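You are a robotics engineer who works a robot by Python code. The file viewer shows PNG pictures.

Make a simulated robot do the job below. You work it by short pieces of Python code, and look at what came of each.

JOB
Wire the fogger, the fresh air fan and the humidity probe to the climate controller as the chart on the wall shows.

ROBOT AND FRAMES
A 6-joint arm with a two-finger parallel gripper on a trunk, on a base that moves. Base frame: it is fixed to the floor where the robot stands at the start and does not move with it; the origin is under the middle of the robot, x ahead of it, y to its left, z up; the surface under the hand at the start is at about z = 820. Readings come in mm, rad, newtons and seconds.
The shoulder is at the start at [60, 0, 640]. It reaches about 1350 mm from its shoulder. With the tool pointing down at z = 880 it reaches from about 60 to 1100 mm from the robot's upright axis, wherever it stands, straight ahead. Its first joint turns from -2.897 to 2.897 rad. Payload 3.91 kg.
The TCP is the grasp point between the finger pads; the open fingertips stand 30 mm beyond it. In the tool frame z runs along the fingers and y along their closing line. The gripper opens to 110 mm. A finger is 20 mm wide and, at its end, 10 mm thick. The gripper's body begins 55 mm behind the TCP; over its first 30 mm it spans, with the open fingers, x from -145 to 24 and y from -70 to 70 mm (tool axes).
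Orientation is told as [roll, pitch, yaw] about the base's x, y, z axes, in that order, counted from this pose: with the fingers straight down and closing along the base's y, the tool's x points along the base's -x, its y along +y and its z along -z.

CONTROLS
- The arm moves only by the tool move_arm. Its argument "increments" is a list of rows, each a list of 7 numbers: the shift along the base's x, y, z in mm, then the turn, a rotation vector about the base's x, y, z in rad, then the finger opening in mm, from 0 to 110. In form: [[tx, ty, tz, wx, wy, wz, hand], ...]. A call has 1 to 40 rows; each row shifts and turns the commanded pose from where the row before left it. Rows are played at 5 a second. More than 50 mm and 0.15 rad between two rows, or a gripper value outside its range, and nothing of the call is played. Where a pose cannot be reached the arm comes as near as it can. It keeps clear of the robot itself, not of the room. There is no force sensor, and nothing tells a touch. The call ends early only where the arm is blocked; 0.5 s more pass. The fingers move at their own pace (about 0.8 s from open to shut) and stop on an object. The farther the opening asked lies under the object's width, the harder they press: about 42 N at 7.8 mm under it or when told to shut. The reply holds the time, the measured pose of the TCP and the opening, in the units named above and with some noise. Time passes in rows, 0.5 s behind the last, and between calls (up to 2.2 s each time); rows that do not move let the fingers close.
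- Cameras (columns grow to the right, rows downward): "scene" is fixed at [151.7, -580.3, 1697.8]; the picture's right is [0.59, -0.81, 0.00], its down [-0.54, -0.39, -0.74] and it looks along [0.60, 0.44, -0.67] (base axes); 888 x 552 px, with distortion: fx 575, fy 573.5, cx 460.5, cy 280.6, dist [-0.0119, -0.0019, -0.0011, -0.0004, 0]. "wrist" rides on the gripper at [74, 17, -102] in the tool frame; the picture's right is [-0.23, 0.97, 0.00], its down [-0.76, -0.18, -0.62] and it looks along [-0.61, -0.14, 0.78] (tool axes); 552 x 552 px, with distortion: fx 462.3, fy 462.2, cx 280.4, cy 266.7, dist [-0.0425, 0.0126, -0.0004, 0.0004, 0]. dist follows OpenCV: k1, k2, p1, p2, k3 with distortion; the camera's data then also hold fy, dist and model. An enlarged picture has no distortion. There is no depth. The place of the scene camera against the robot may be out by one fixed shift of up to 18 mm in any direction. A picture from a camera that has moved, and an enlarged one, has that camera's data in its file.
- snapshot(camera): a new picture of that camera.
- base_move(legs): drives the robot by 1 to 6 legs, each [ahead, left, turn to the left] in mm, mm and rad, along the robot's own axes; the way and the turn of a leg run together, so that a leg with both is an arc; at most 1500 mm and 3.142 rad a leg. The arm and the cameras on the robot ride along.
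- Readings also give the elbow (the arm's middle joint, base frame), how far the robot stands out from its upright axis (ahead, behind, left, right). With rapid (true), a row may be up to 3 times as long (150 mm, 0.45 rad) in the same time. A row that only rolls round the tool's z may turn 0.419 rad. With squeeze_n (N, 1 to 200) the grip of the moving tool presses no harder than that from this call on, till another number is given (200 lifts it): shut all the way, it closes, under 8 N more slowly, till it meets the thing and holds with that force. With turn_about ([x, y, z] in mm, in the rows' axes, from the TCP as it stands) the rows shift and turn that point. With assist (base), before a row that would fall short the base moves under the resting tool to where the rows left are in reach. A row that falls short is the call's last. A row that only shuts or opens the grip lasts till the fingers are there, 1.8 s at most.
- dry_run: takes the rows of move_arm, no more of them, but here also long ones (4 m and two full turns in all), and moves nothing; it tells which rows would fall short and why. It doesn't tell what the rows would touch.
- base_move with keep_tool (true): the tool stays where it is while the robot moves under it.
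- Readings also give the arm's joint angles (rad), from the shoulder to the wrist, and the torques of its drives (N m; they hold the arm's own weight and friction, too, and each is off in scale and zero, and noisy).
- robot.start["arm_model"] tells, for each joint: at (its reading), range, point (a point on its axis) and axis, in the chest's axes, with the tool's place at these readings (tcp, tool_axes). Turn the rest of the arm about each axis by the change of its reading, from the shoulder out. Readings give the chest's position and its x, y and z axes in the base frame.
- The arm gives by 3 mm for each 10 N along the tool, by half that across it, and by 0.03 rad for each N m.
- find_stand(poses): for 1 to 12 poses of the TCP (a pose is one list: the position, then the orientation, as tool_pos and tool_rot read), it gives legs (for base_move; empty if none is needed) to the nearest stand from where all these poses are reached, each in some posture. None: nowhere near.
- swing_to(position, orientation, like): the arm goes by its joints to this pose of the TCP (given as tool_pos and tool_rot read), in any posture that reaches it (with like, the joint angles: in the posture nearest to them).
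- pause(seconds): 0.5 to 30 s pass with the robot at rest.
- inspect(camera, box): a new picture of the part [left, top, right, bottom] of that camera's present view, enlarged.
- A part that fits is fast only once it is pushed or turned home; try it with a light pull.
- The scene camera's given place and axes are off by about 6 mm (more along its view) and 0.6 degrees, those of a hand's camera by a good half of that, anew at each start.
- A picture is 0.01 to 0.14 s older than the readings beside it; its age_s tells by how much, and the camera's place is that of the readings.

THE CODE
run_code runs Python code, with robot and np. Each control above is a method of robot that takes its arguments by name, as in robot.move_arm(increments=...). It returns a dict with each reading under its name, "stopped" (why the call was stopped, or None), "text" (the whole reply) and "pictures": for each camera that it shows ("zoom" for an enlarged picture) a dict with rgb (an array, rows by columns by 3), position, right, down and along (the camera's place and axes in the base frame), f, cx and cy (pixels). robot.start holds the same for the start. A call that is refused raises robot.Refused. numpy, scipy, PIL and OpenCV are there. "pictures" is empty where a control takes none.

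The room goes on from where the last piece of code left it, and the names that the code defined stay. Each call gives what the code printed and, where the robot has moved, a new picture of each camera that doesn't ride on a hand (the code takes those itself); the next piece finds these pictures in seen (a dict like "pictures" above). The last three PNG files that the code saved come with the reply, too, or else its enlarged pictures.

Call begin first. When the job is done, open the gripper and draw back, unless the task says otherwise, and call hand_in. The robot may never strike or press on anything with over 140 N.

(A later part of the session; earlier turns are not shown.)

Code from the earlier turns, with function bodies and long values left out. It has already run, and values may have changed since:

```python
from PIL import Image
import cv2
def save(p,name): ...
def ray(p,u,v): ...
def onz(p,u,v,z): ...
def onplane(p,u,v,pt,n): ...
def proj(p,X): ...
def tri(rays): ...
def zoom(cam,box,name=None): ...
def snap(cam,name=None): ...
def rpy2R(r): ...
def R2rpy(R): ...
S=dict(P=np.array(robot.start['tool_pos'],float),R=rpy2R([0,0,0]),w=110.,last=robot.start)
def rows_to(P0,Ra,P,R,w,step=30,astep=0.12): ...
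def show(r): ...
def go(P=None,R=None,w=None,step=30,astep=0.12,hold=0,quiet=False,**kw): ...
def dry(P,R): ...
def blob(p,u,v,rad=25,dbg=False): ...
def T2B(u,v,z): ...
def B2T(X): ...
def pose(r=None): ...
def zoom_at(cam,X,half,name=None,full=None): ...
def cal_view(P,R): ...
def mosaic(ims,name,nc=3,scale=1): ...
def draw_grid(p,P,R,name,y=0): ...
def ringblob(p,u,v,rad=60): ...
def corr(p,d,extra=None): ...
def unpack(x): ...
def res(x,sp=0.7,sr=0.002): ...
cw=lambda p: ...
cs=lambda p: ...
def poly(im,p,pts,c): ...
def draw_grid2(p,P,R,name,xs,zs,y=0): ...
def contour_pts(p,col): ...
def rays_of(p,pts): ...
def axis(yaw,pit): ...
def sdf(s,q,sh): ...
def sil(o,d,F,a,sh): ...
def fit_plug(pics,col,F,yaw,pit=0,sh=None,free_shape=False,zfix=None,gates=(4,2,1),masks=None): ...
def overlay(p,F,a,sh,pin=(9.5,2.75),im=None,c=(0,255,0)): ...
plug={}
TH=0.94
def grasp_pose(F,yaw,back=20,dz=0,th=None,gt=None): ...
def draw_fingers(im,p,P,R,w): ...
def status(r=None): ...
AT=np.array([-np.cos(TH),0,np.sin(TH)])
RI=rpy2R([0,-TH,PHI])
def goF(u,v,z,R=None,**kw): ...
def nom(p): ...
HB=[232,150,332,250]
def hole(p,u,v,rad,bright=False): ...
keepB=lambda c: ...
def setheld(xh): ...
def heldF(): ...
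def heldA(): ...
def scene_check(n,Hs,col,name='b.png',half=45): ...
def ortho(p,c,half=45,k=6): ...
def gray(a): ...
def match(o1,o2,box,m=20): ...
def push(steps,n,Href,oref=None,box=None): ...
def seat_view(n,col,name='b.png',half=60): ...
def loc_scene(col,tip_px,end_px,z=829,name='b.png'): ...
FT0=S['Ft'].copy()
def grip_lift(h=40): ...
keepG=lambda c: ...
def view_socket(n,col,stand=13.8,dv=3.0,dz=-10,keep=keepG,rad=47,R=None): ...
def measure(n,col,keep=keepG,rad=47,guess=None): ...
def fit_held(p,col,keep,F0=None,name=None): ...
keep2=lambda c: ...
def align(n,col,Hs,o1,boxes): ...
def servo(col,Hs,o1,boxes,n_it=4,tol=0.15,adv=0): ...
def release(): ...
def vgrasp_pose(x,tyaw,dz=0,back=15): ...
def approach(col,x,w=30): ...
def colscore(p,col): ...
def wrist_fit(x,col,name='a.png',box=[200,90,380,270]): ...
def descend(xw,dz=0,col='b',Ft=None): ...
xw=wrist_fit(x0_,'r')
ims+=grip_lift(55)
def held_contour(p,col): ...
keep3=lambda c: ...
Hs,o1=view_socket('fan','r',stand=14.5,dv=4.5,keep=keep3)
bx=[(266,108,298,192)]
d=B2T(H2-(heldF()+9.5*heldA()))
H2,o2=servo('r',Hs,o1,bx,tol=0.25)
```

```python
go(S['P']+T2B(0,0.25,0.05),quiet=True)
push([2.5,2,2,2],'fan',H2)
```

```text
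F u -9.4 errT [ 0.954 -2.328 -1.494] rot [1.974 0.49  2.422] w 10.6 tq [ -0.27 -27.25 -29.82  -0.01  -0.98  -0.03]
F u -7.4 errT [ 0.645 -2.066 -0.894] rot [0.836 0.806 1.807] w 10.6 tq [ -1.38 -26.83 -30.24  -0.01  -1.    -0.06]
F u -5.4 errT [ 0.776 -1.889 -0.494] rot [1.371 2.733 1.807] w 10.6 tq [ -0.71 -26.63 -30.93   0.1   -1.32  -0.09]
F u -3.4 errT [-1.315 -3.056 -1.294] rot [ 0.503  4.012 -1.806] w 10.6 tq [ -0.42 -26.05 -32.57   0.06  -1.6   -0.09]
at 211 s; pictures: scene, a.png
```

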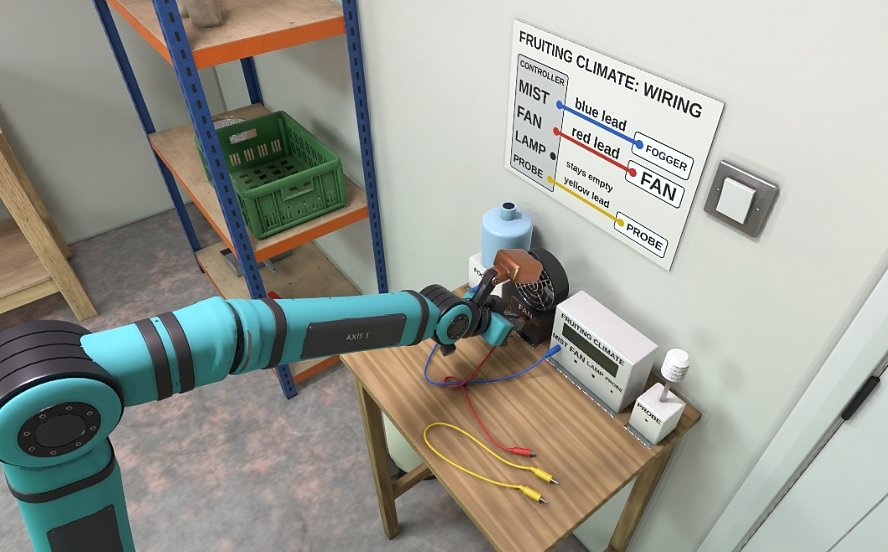

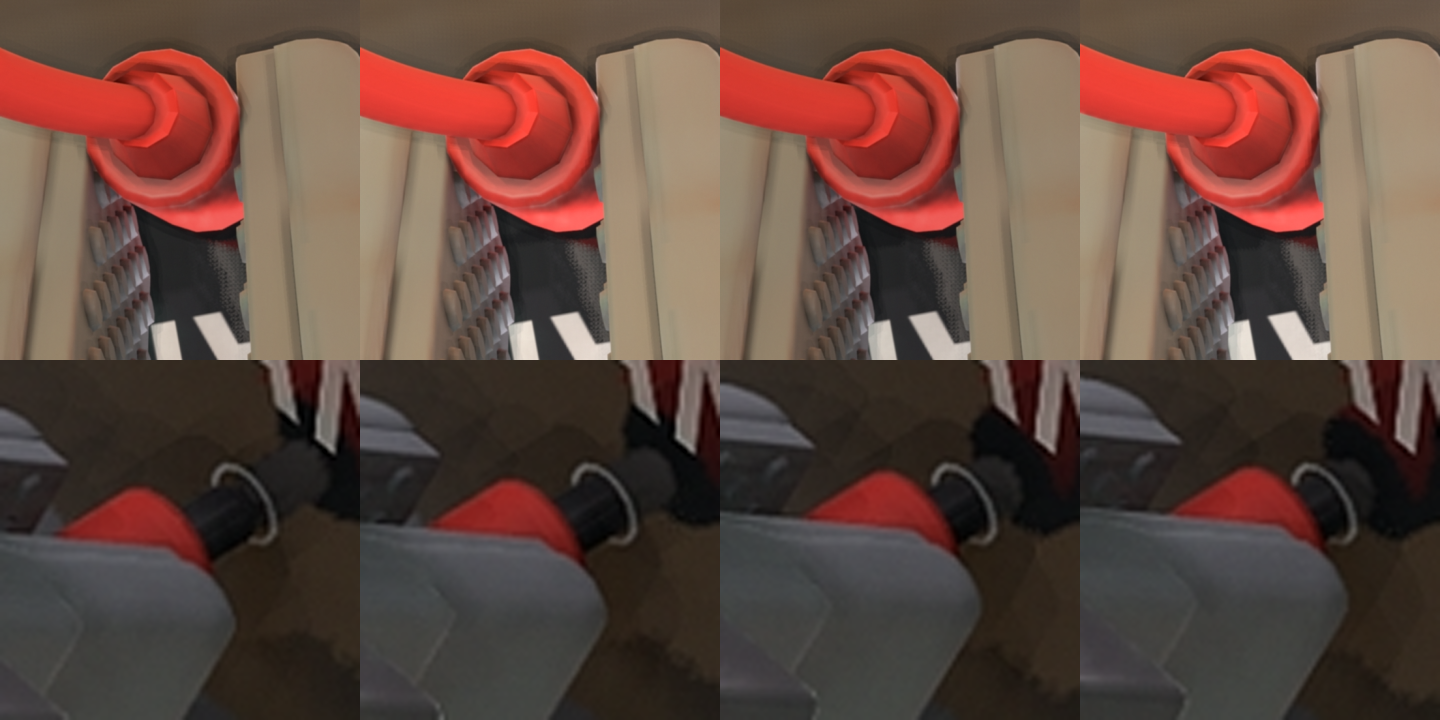

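```python
push([3,2,2,2,1.5],'fan',H2)
Image.open('a.png').resize((1400,560)).save('a.png')
```

```text
F u -0.4 errT [-2.801 -2.531 -1.994] rot [ 1.578  7.865 -2.805] w 10.6 tq [ -0.49 -25.06 -33.58   0.    -2.14  -0.06]
F u 1.6 errT [-1.851 -1.193  0.406] rot [ 1.606  5.781 -0.   ] w 10.6 tq [ -0.33 -26.76 -33.33  -0.03  -1.93  -0.03]
F u 3.6 errT [-2.652 -2.52  -0.594] rot [ 1.606  5.781 -0.   ] w 10.6 tq [ -0.76 -24.64 -33.4    0.06  -1.94  -0.07]
F u 5.6 errT [-4.625 -2.617 -0.394] rot [ 2.105  9.794 -0.805] w 10.6 tq [  1.26 -23.81 -36.17  -0.15  -2.71  -0.02]
F u 7.1 errT [-6.029 -2.59  -0.294] rot [ 3.512 10.441  1.804] w 10.6 tq [  1.1  -24.22 -40.23  -0.16  -3.59  -0.01]
at 216 s; pictures: scene, a.png
```

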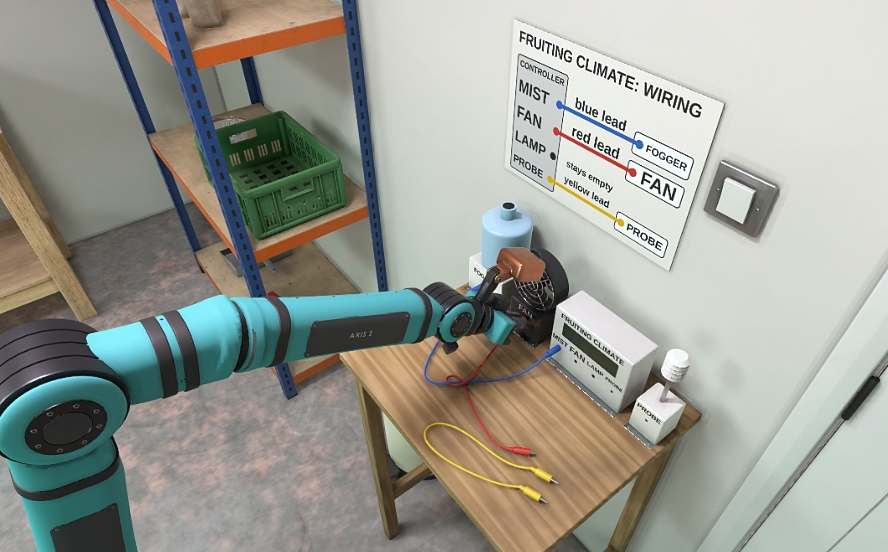

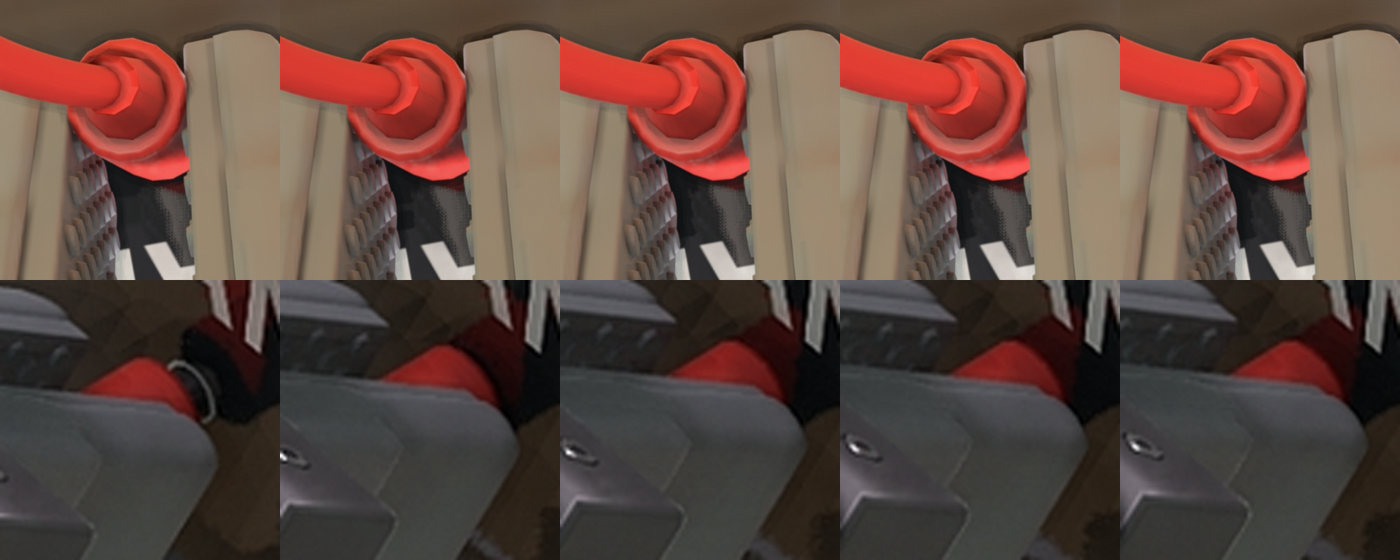

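```python
push([-7.1,-2.2,2.0],'fan',H2)
release()
seat_view('fan','r')
go([640,-130,1060],rpy2R([0,-0.3,-0.3]))
q=cs(zoom('scene',[400,330,620,520],'c.png'))
```

```text
F u 0.0 errT [ 0.878 -2.643 -0.694] rot [3.348 3.222 4.226] w 10.6 tq [  1.34 -28.26 -29.37  -0.27  -0.99   0.09]
F u -2.2 errT [ 1.633 -3.045 -2.294] rot [-0.188 -7.216 -0.571] w 10.6 tq [  0.89 -27.38 -21.59   0.06   0.75  -0.08]
F u -0.2 errT [-0.244 -3.115 -2.094] rot [-0.8   -2.891  2.   ] w 10.6 tq [  0.35 -27.91 -26.55   0.24  -0.22  -0.19]
t 222.8 pos [ 790.4 -189.7  942.6] rot [ 0.    -0.943 -0.269] w 28.4 stop None err [-1.931 -3.833 -2.336]
t 224.7 pos [ 639.6 -132.  1056.7] rot [ 0.    -0.299 -0.303] w 28.4 stop None err [-0.4 -2.  -3.3]
at 225 s; pictures: scene, a.png, b.png, c.png
```

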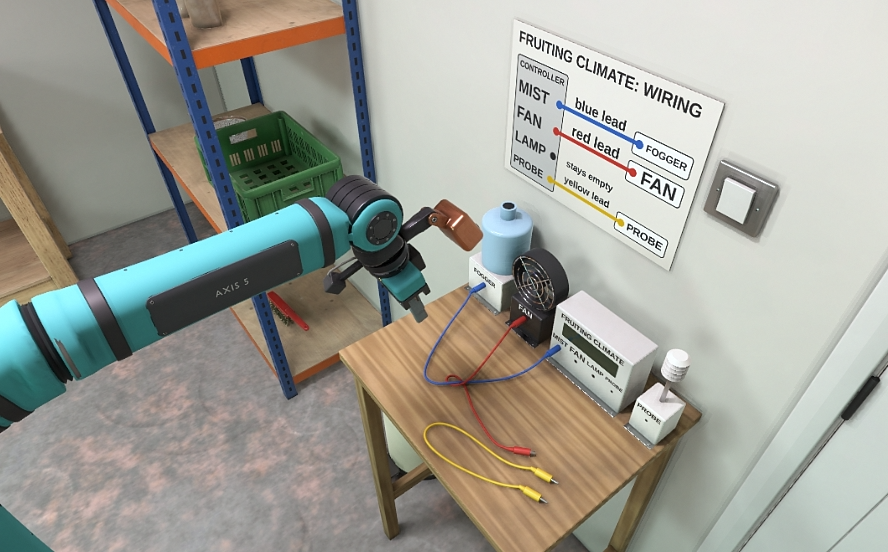

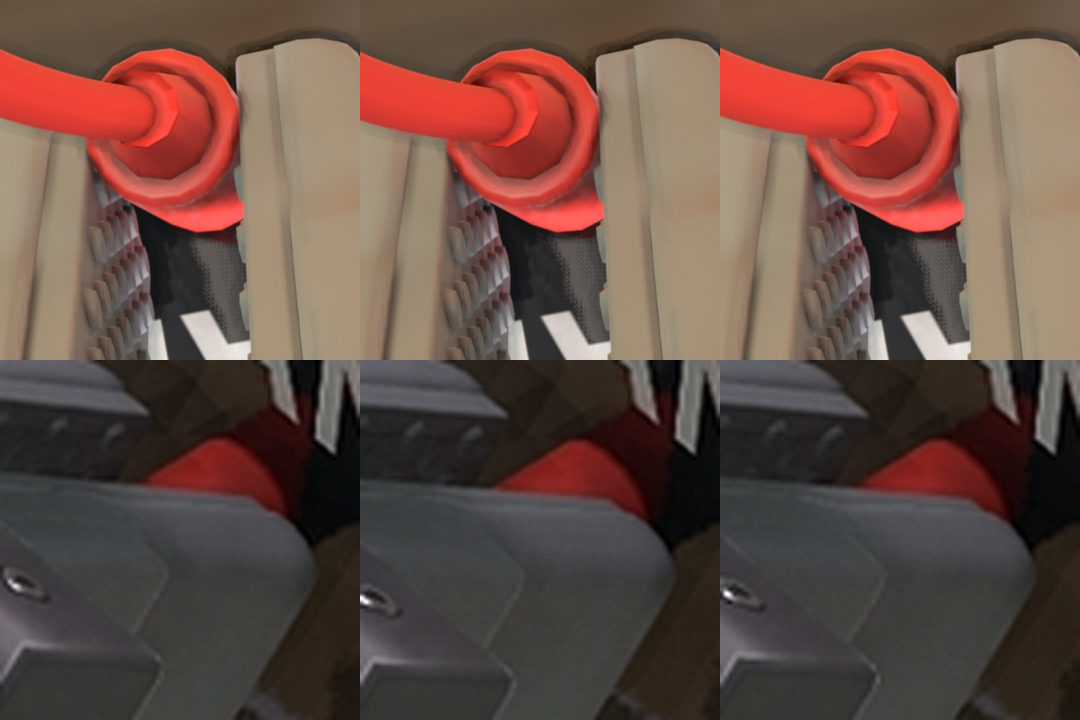

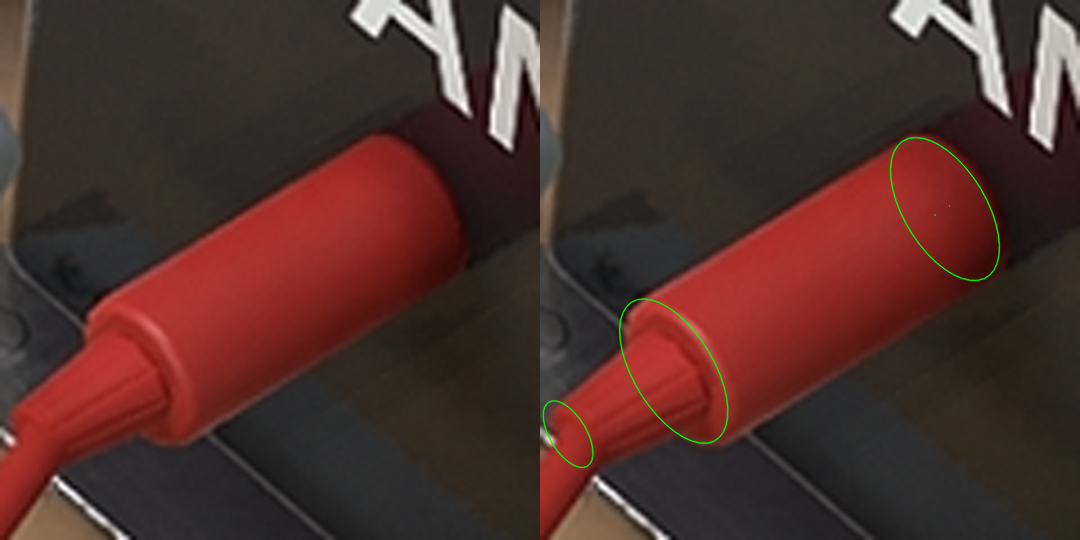

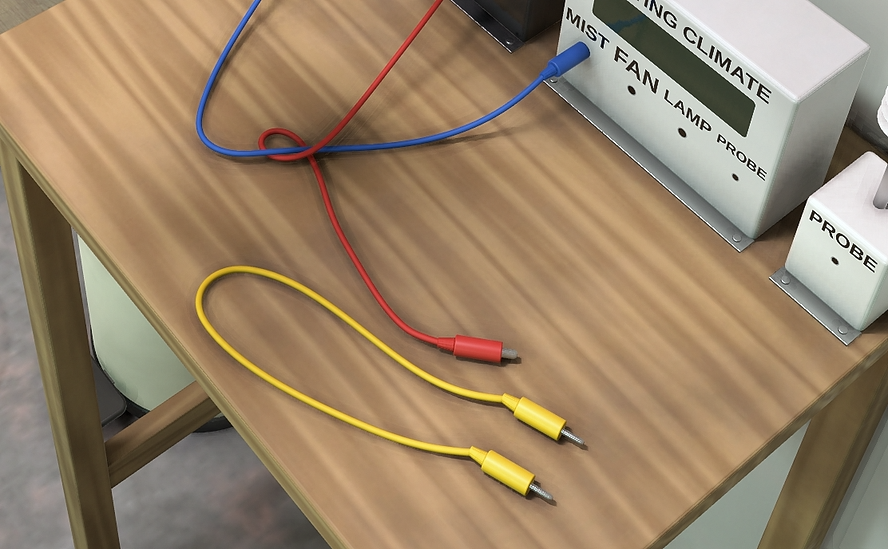

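```python
x=loc_scene('r',(536,454),(509,449),name=None)
xw=approach('r',x,w=25)
q=cs(zoom_at('scene',S['P']+[0,0,-20],46,'b.png'))
```

```text
scene fit [ 650.597 -371.053  829.005   -1.109   -0.   ] [ 726.182 -183.349  829.005] 0.27015191325679755 [459]
every row is in reach
err [-2.261 -1.681 -1.864] rot [6.428 0.546 1.355] w 25.1 tq [ -0.63 -20.55  -0.57 -28.43  -0.56   0.18  -0.06]
wrist fit [ 653.988 -369.861  829.939   -1.107    0.   ] delta [1.553 0.935 0.002] 0.10977517610576637 565
at 229 s; pictures: scene, c.png, b.png
```

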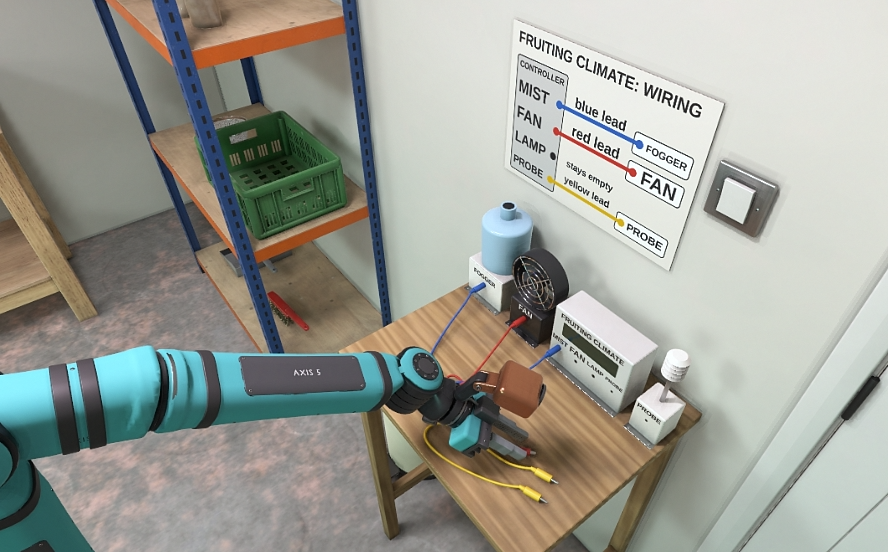

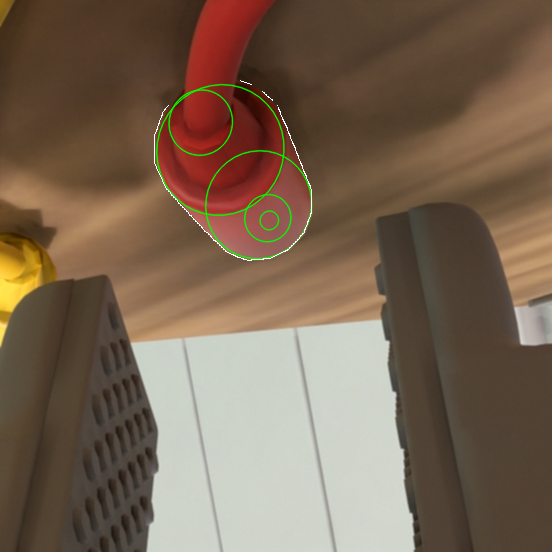

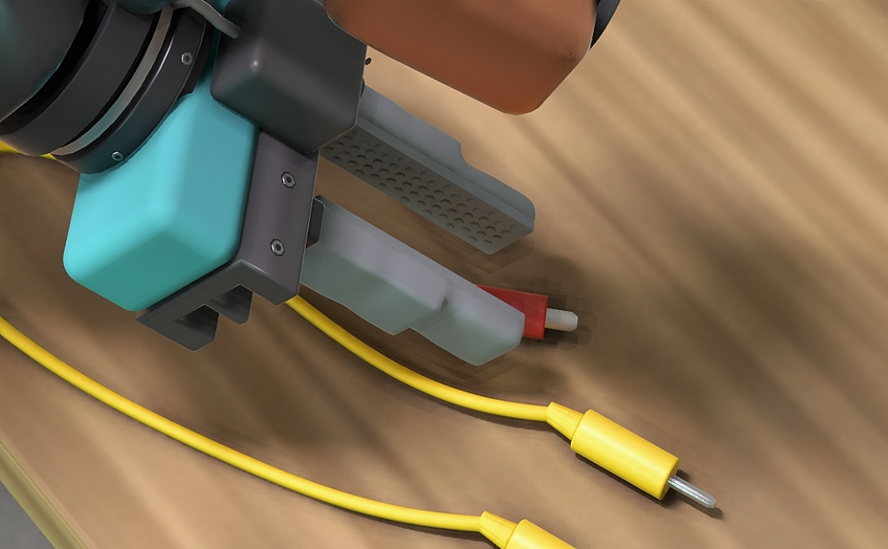

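```python
descend(xw,0.2)
ims=[zoom('wrist',[200,110,380,290])['rgb']]
ims+=grip_lift(45)
mosaic(ims,'a.png',3,0.7)
FT=FT0-0.5*AT
goF(800,-115,900,rpy2R([0,-TH,-0.7]),step=12,hold=1)
q=cs(zoom('scene',[400,310,620,500],'c.png'))
snap('wrist','b.png')
```

```text
err [ 0.467 -1.559 -2.191] rot [5.531 0.124 5.72 ] w 25.1 tq [ -1.01 -19.76  -0.61 -26.37  -0.42   0.3   -0.01]
cmd corner [ 645.025 -353.838  822.422]
err [ 0.067 -3.459 -1.591] rot [-2.522 -3.895  5.731] w 11.1 tq [ -1.11 -19.45  -0.57 -26.23  -0.32   0.05  -0.04]
err [ 0.567 -2.859 -2.291] rot [-3.577 -1.79   1.496] w 11.1 tq [  0.1  -20.44  -0.65 -29.87  -0.6    0.19  -0.08]
t 236.4 pos [ 711.8 -305.4  914. ] rot [ 0.006 -0.941 -0.707] w 11.1 stop None err [-0.002 -3.086 -4.052]
at 236 s; pictures: scene, a.png, c.png, b.png
```

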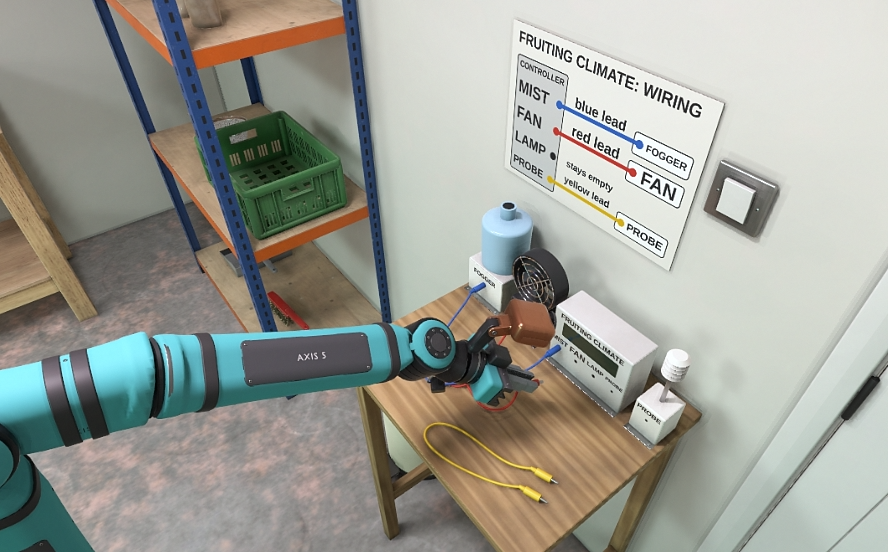

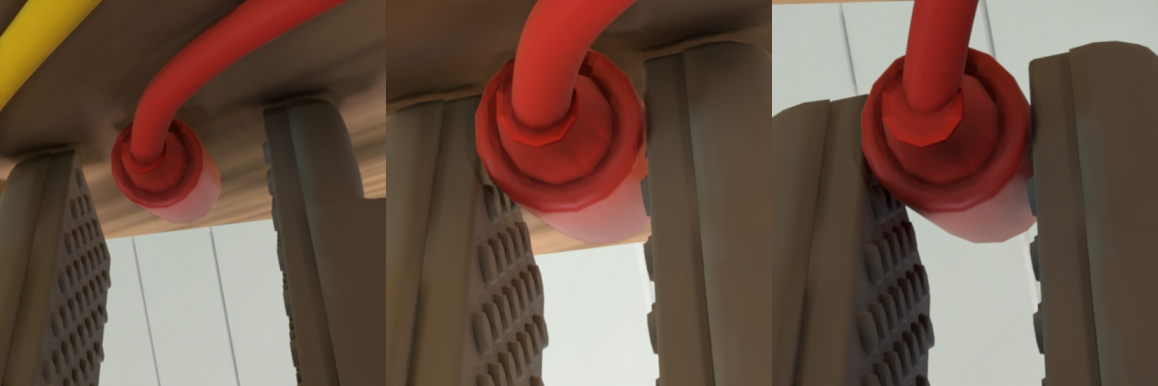

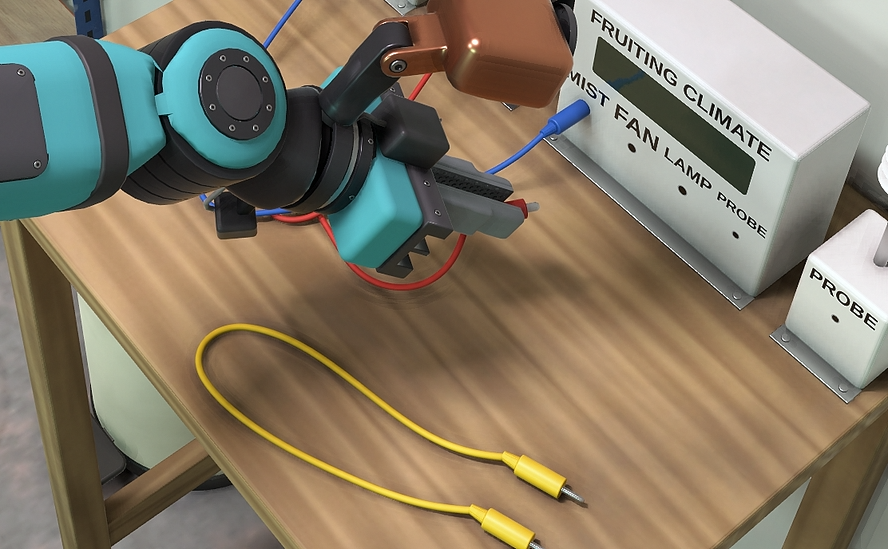

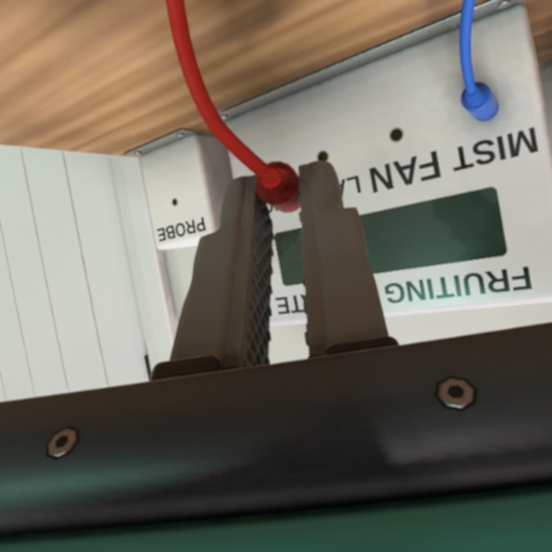

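```python
FT=FT0-2*AT+0.5*np.array([np.sin(TH),0,np.cos(TH)])
goF(850,-106,872,RI,step=12,hold=1)
keep4=lambda c:((c[:,1]<150)&(c[:,1]>50)&(c[:,0]>285)&(c[:,0]<358))|((c[:,1]>315)&(c[:,0]>232)&(c[:,0]<368))
Hs,o1=view_socket('cF','r',stand=14.5,dv=6,dz=-9,keep=keep4)
scene_check('cF',Hs,'r',half=60)
zoom('scene',[400,310,620,500],'c.png')
```

```text
t 238.2 pos [ 756.7 -324.9  887.5] rot [ 0.004 -0.935 -0.277] w 11.1 stop None err [-0.269 -3.682 -3.052]
err [-0.242 -2.837 -3.422] rot [ 3.329  5.299 -1.583] w 11.1 tq [ -0.41 -29.65  -0.42 -30.23   0.28  -0.58  -0.08]
fit F [ 892.227 -103.477  857.319] dyaw -0.0003631421223729836 pitch 0.026957448831026076 res 0.030196186018511043 218 Ft [-5.664  0.827 38.789]
hole [ 906.8   -106.961  868.288] dia 6.576329913612867
tip [ 901.723 -103.481  857.575] offset [ 5.077 -3.48  10.713]
at 241 s; pictures: scene, a.png, b.png, c.png
```

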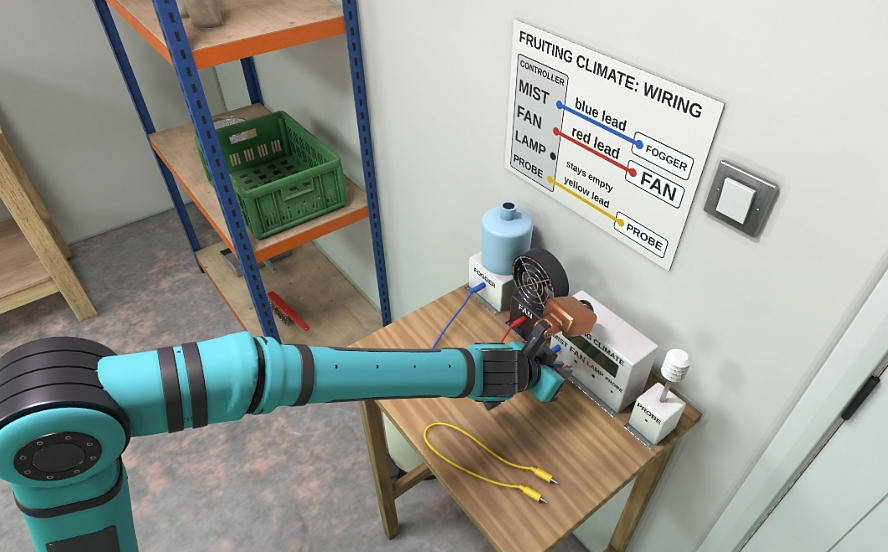

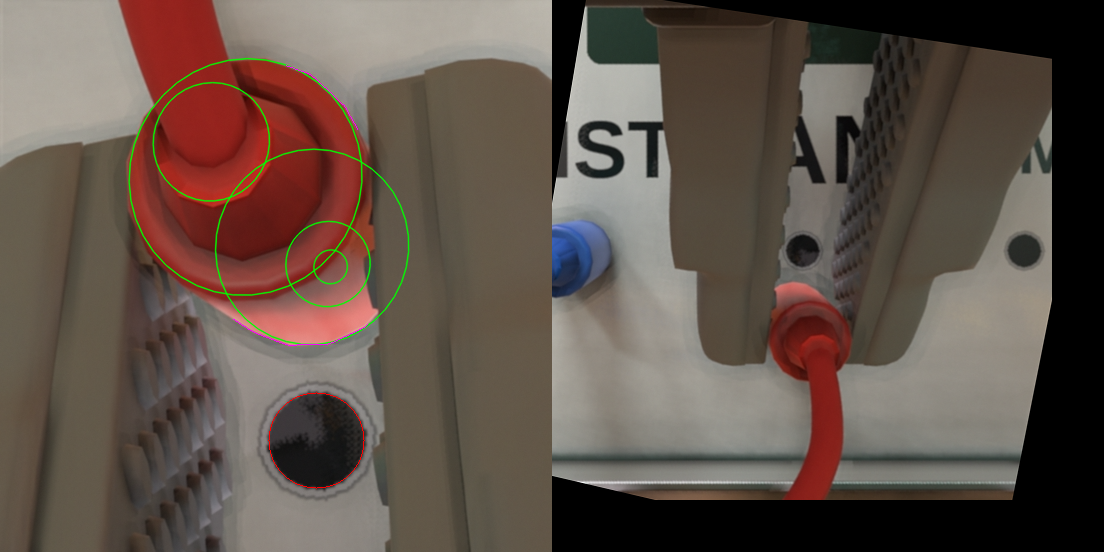

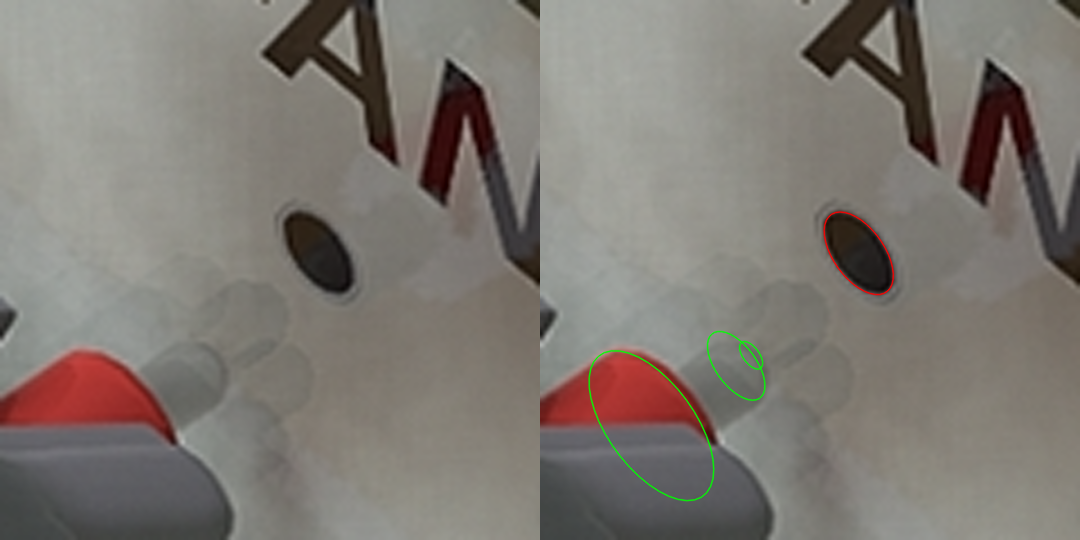

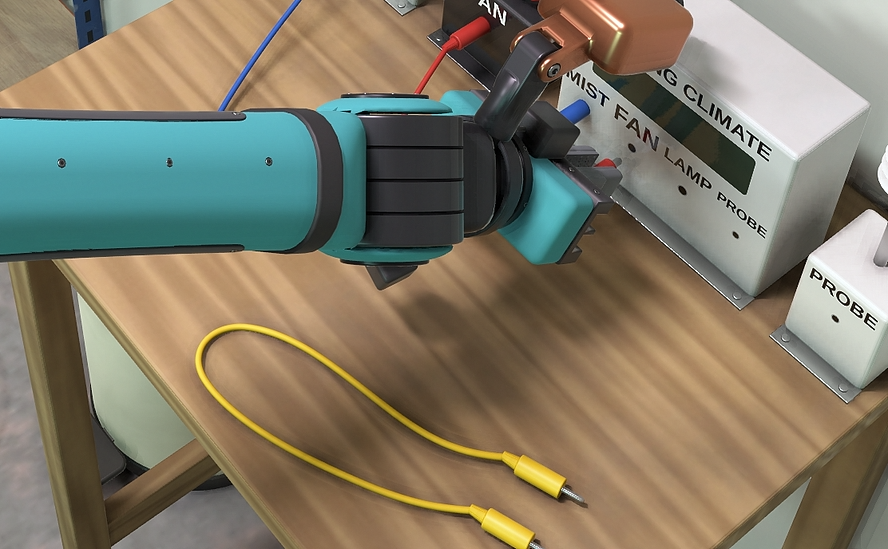

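```python
bx=[(266,112,300,192)]
H2,o2=align('cF','r',Hs,o1,bx)
d=B2T(H2-(heldF()+9.5*heldA()))
go(S['P']+T2B(2.8,0.6*d[1],0.6*d[2]),hold=2,quiet=True)
H2,o2=servo('r',Hs,o1,bx,tol=0.3,n_it=5)
scene_check('cF',H2,'r')
d=B2T(H2-(heldF()+9.5*heldA()))
if np.hypot(d[1],d[2])<0.55: push([2.5,2,2,2],'cF',H2)
```

```text
[(array([-0.272,  0.147], dtype=float32), 0.96)]
remaining [ 5.077  0.272 -0.147]
it 0 remaining [2.277 0.092 0.002] [0.97]
F u -9.3 errT [ 0.338 -2.939 -3.147] rot [3.626 4.178 0.224] w 11.1 tq [ -0.2  -29.83 -29.86   0.23  -0.68  -0.05]
F u -7.3 errT [-0.083 -3.019 -2.647] rot [4.766 3.86  1.837] w 11.1 tq [  0.77 -28.48 -30.68   0.09  -0.94  -0.01]
F u -5.3 errT [-1.098 -1.708 -2.347] rot [3.321 5.304 1.417] w 11.1 tq [  0.59 -29.07 -30.68   0.26  -1.17  -0.05]
F u -3.3 errT [-1.315 -4.015 -2.247] rot [5.84  7.718 4.829] w 11.1 tq [  1.1  -28.01 -33.43   0.33  -1.55  -0.06]
at 246 s; pictures: scene, b.png, a.png
```

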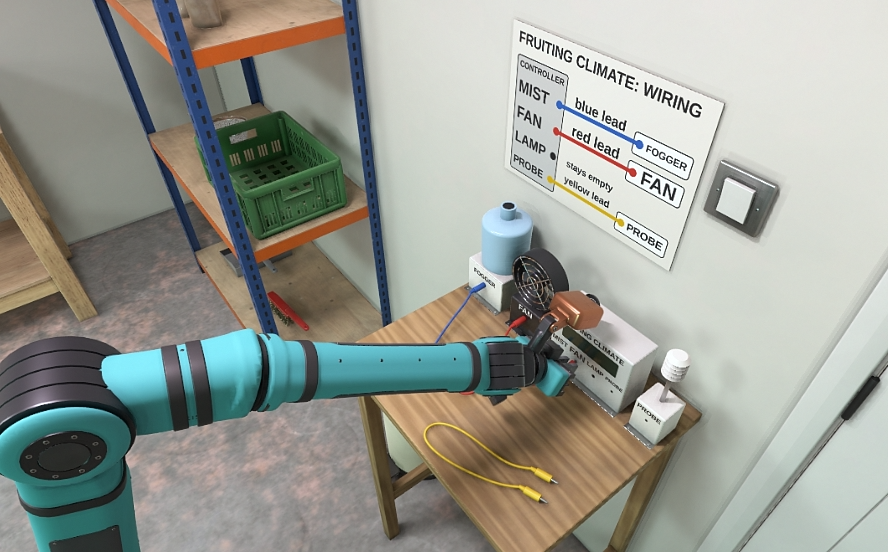

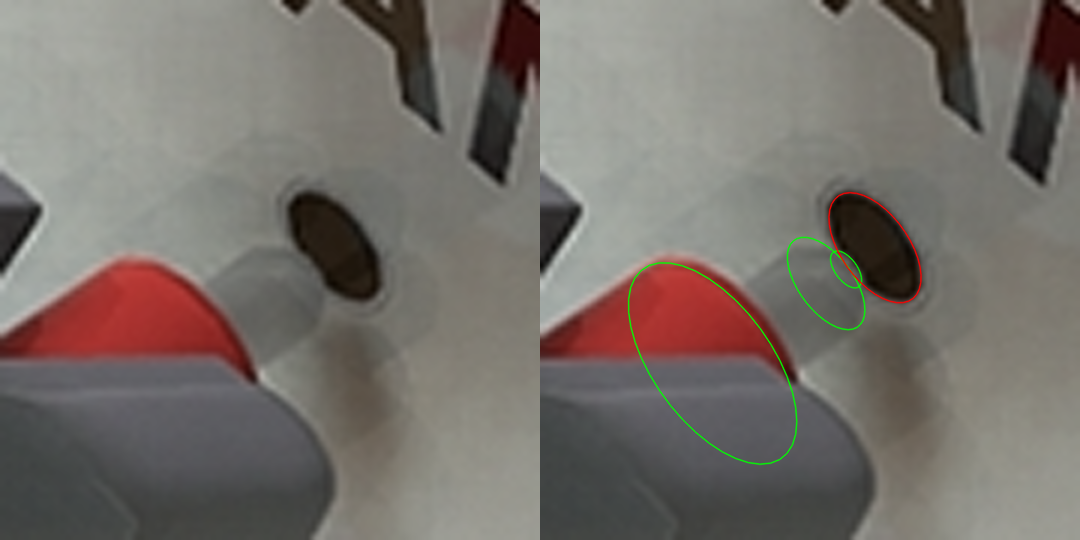

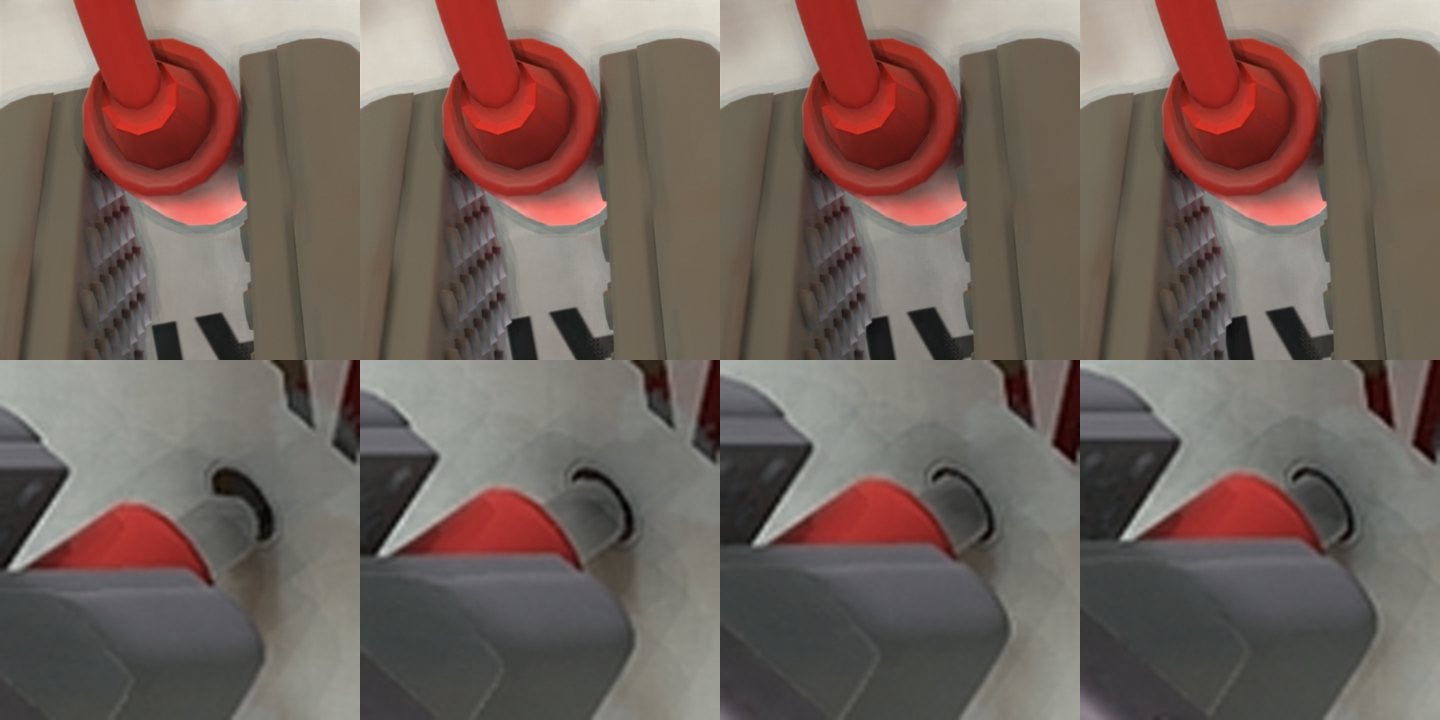

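```python
push([3,2,2,2,1.5],'cF',H2)
Image.open('a.png').resize((1400,560)).save('a.png')
```

```text
F u -0.3 errT [-3.116 -3.474 -2.347] rot [6.105 8.684 5.828] w 11.1 tq [  1.17 -27.6  -35.28   0.29  -1.91  -0.01]
F u 1.7 errT [-2.595 -2.462 -3.047] rot [ 6.645 10.61   5.824] w 11.1 tq [  0.91 -29.49 -36.82   0.37  -2.12  -0.03]
F u 3.7 errT [-4.119 -3.056 -2.247] rot [5.848 7.713 2.829] w 11.1 tq [  1.15 -28.17 -35.28   0.25  -2.    -0.02]
F u 5.7 errT [-5.803 -3.072 -2.047] rot [ 6.914 11.573  5.822] w 11.1 tq [  0.73 -27.17 -37.46   0.72  -2.54  -0.21]
F u 7.2 errT [-7.207 -3.046 -1.947] rot [ 6.893 13.652  3.016] w 11.1 tq [ -0.28 -26.08 -40.16   0.67  -2.98  -0.13]
at 251 s; pictures: scene, a.png
```

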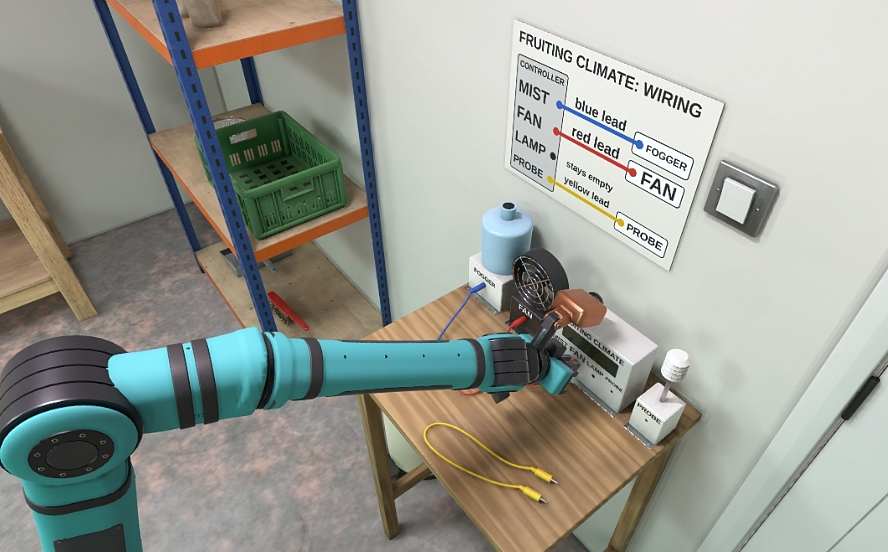

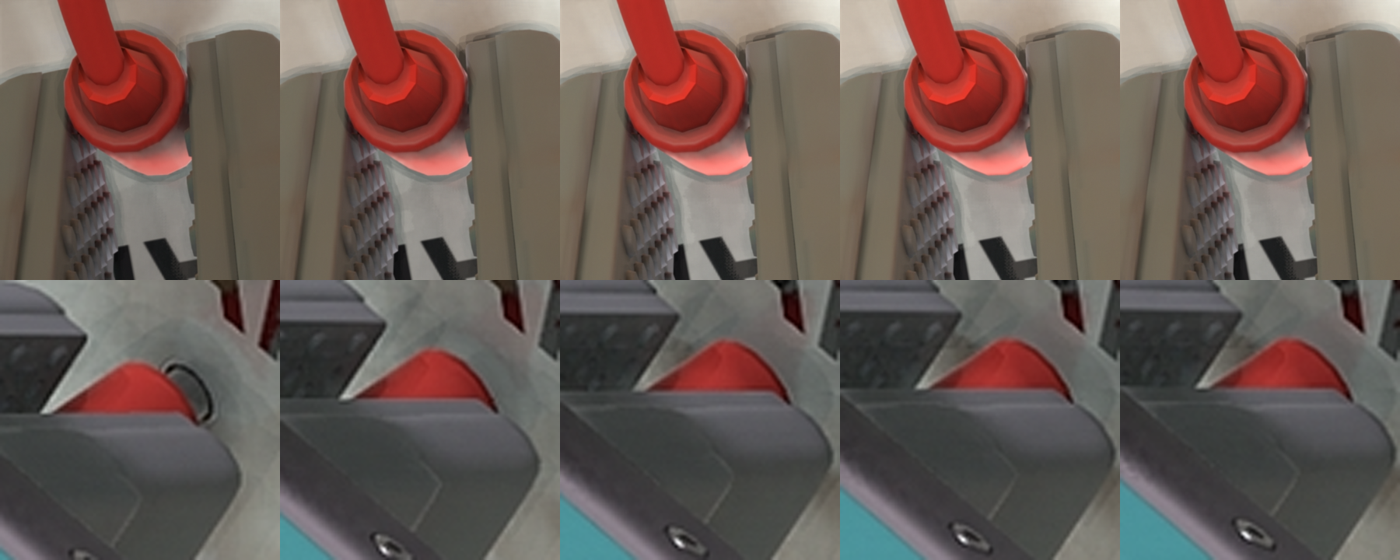

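```python
push([-6.9,-2.0,2.0],'cF',H2)
release()
seat_view('cF','r')
go([600,-330,960],rpy2R([0,-0.3,-0.5]),w=110)
yc=np.array([611,-413,829.]); pvy=[]
for off,pit,yaw in [(235,0.0,-0.2),(235,0.25,-1.2),(250,-0.2,-2.1)]:
    R=rpy2R([0,pit,yaw]); al=R@np.array([-0.61,-0.14,0.78]); P=yc-al*off-R@np.array([74,17,-102.])
    assert P[2]>895,P
    go(P,R,hold=2)
    full=snap('wrist'); pvy.append(cw(zoom_at('wrist',yc,92,full=full)))
mosaic([v['rgb'] for v in pvy],'c.png',3)
```

```text
F u 0.3 errT [-0.526 -3.003 -2.447] rot [2.782 3.378 1.419] w 11.1 tq [  1.63 -30.25 -29.01   0.15  -0.99  -0.05]
F u -1.7 errT [ 1.351 -2.933 -2.547] rot [1.405 0.647 0.615] w 11.1 tq [  1.17 -33.   -27.8   -0.21  -0.31   0.1 ]
F u 0.3 errT [-0.649 -2.933 -2.447] rot [1.405 0.647 0.615] w 11.1 tq [  1.35 -30.49 -29.78  -0.11  -0.66   0.09]
t 258.3 pos [ 755.  -325.2  943.1] rot [ 0.004 -0.935 -0.273] w 28.1 stop None err [-0.673 -3.55  -3.79 ]
t 260.0 pos [ 599.8 -334.4  956.4] rot [ 0.001 -0.304 -0.498] w 110.0 stop None err [-0.2 -4.4 -3.6]
t 261.4 pos [ 545.9 -385.2  909.9] rot [ 0.002  0.    -0.204] w 110.0 stop None err [-0.291 -1.561 -0.4  ]
t 263.8 pos [ 608.7 -366.9  920.9] rot [ 0.001  0.249 -1.201] w 110.0 stop None err [-0.06  -3.542 -4.03 ]
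t 266.1 pos [ 675.3 -343.7  898.8] rot [ 0.003 -0.201 -2.102] w 110.0 stop None err [ 0.594 -3.973 -5.751]
at 266 s; pictures: scene, a.png, b.png, c.png
```

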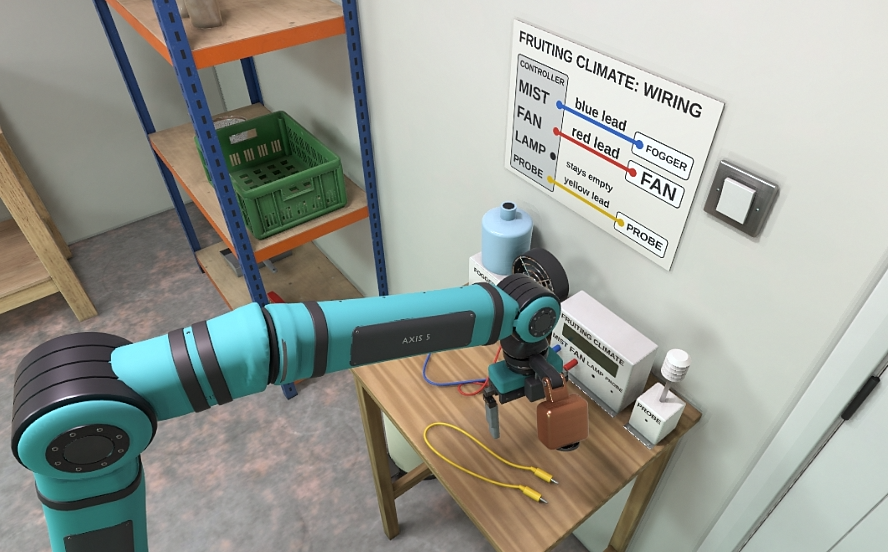

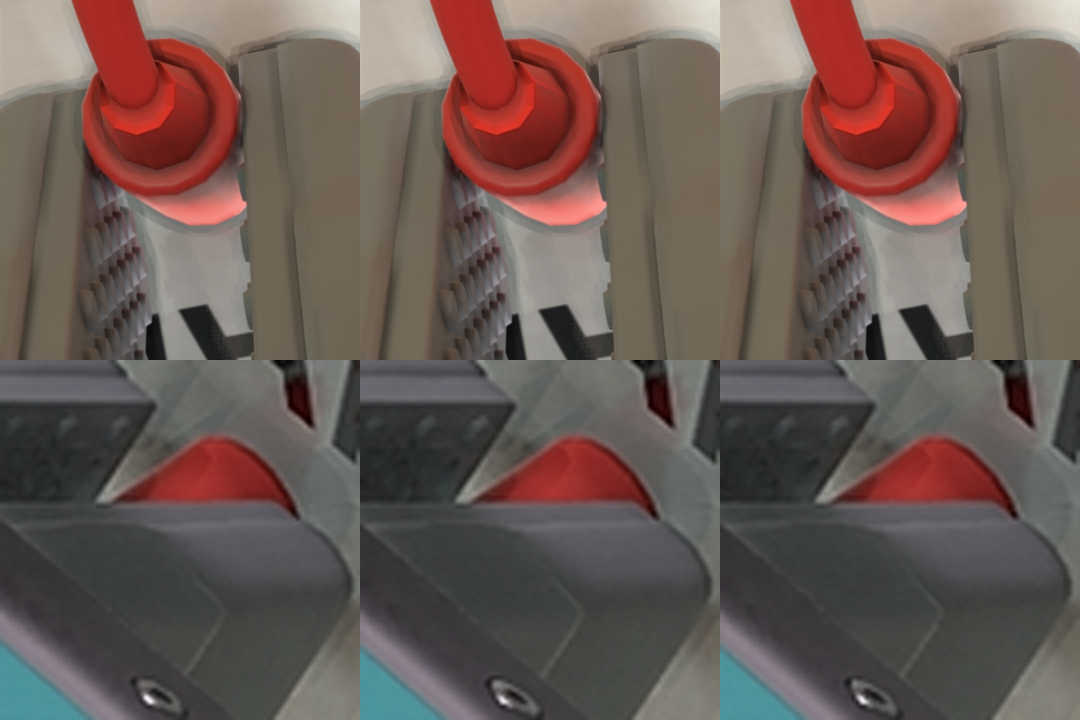

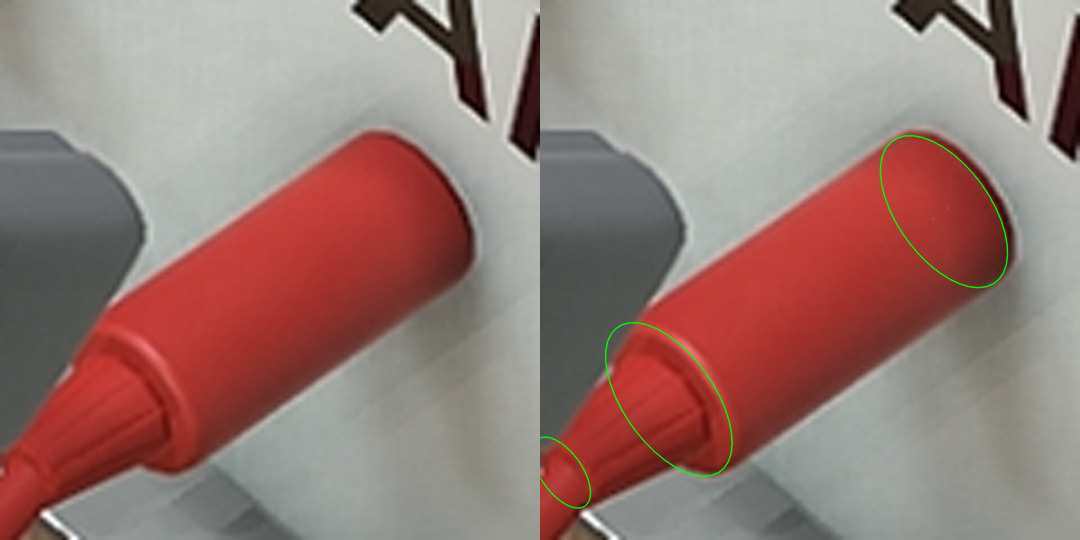

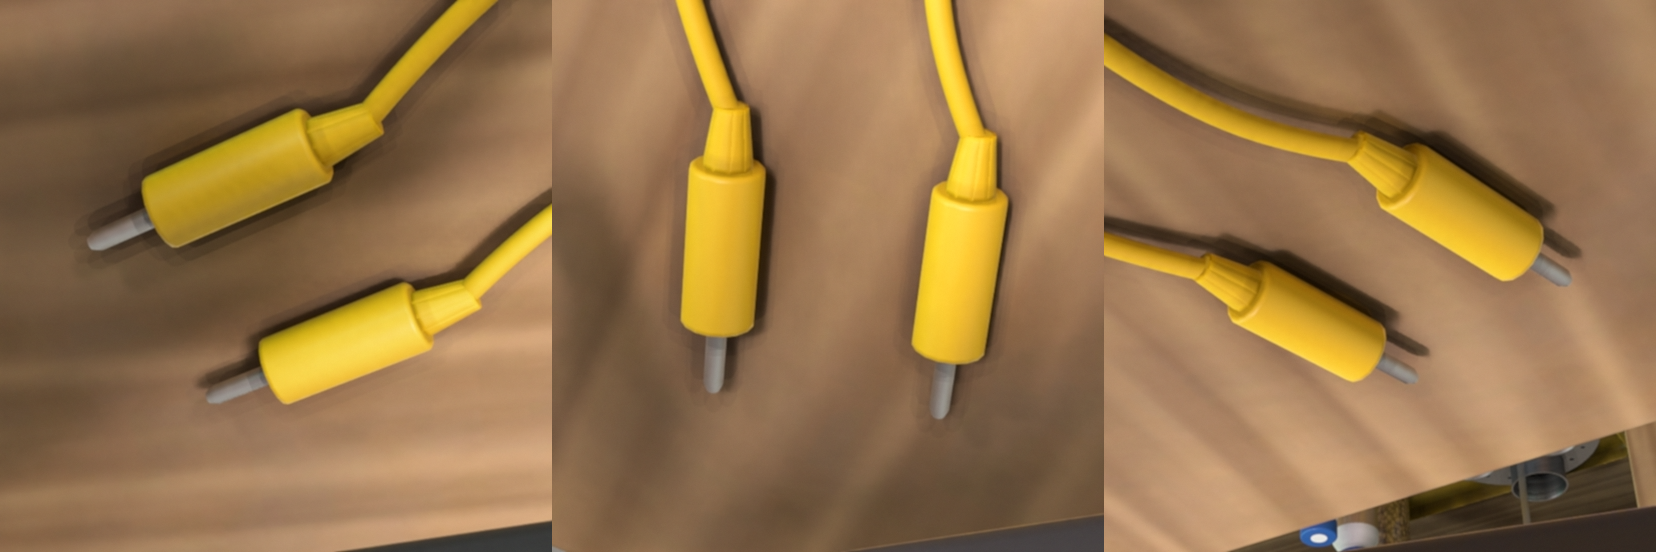

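```python
S['P']=S['P']+[0.8,-3.3,-2.5]
t1,e=tri([ray(pvy[0],210,398),ray(pvy[1],940-552,414),ray(pvy[2],1568-1104,281)]);print(t1,e)
t2,e=tri([ray(pvy[0],91,244),ray(pvy[1],714-552,388),ray(pvy[2],1415-1104,378)]);print(t2,e)
for n,t in (('y1',t1),('y2',t2)):
    x,m,k=fit_plug(pvy,'y',t-13*axis(-1.5,0),-1.5,0,[28,6.3,10,4.2,2.8],free_shape=True); print(n,x,m,k,'pin',(t-x[:3])@axis(x[3],x[4])); plug[n]=x
ims=[]
for p in pvy:
    im=None
    for n in ('y1','y2'): x=plug[n]; im=overlay(p,x[:3],axis(x[3],x[4]),x[5:],pin=(14,1.75),im=im)
    ims.append(im)
mosaic(ims,'a.png',3)
```

```text
[ 631.529 -437.358  828.864] [0.3411899794126034, 0.5574838746399966, 0.3290553900868277]
[ 592.326 -439.695  828.764] [0.3103520819439114, 0.4992540192474029, 0.2516130710607692]
y1 [ 630.351 -424.528  828.325   -1.511   -0.005   28.115    6.221   10.
    4.15     2.807] 0.18424986426535783 [281, 294, 245] pin 12.874239929644093
y2 [ 591.269 -426.534  828.503   -1.516   -0.007   28.059    6.268   10.
    4.285    2.793] 0.24204755591495186 [253, 296, 236] pin 13.195964747926219
at 266 s; pictures: a.png
```

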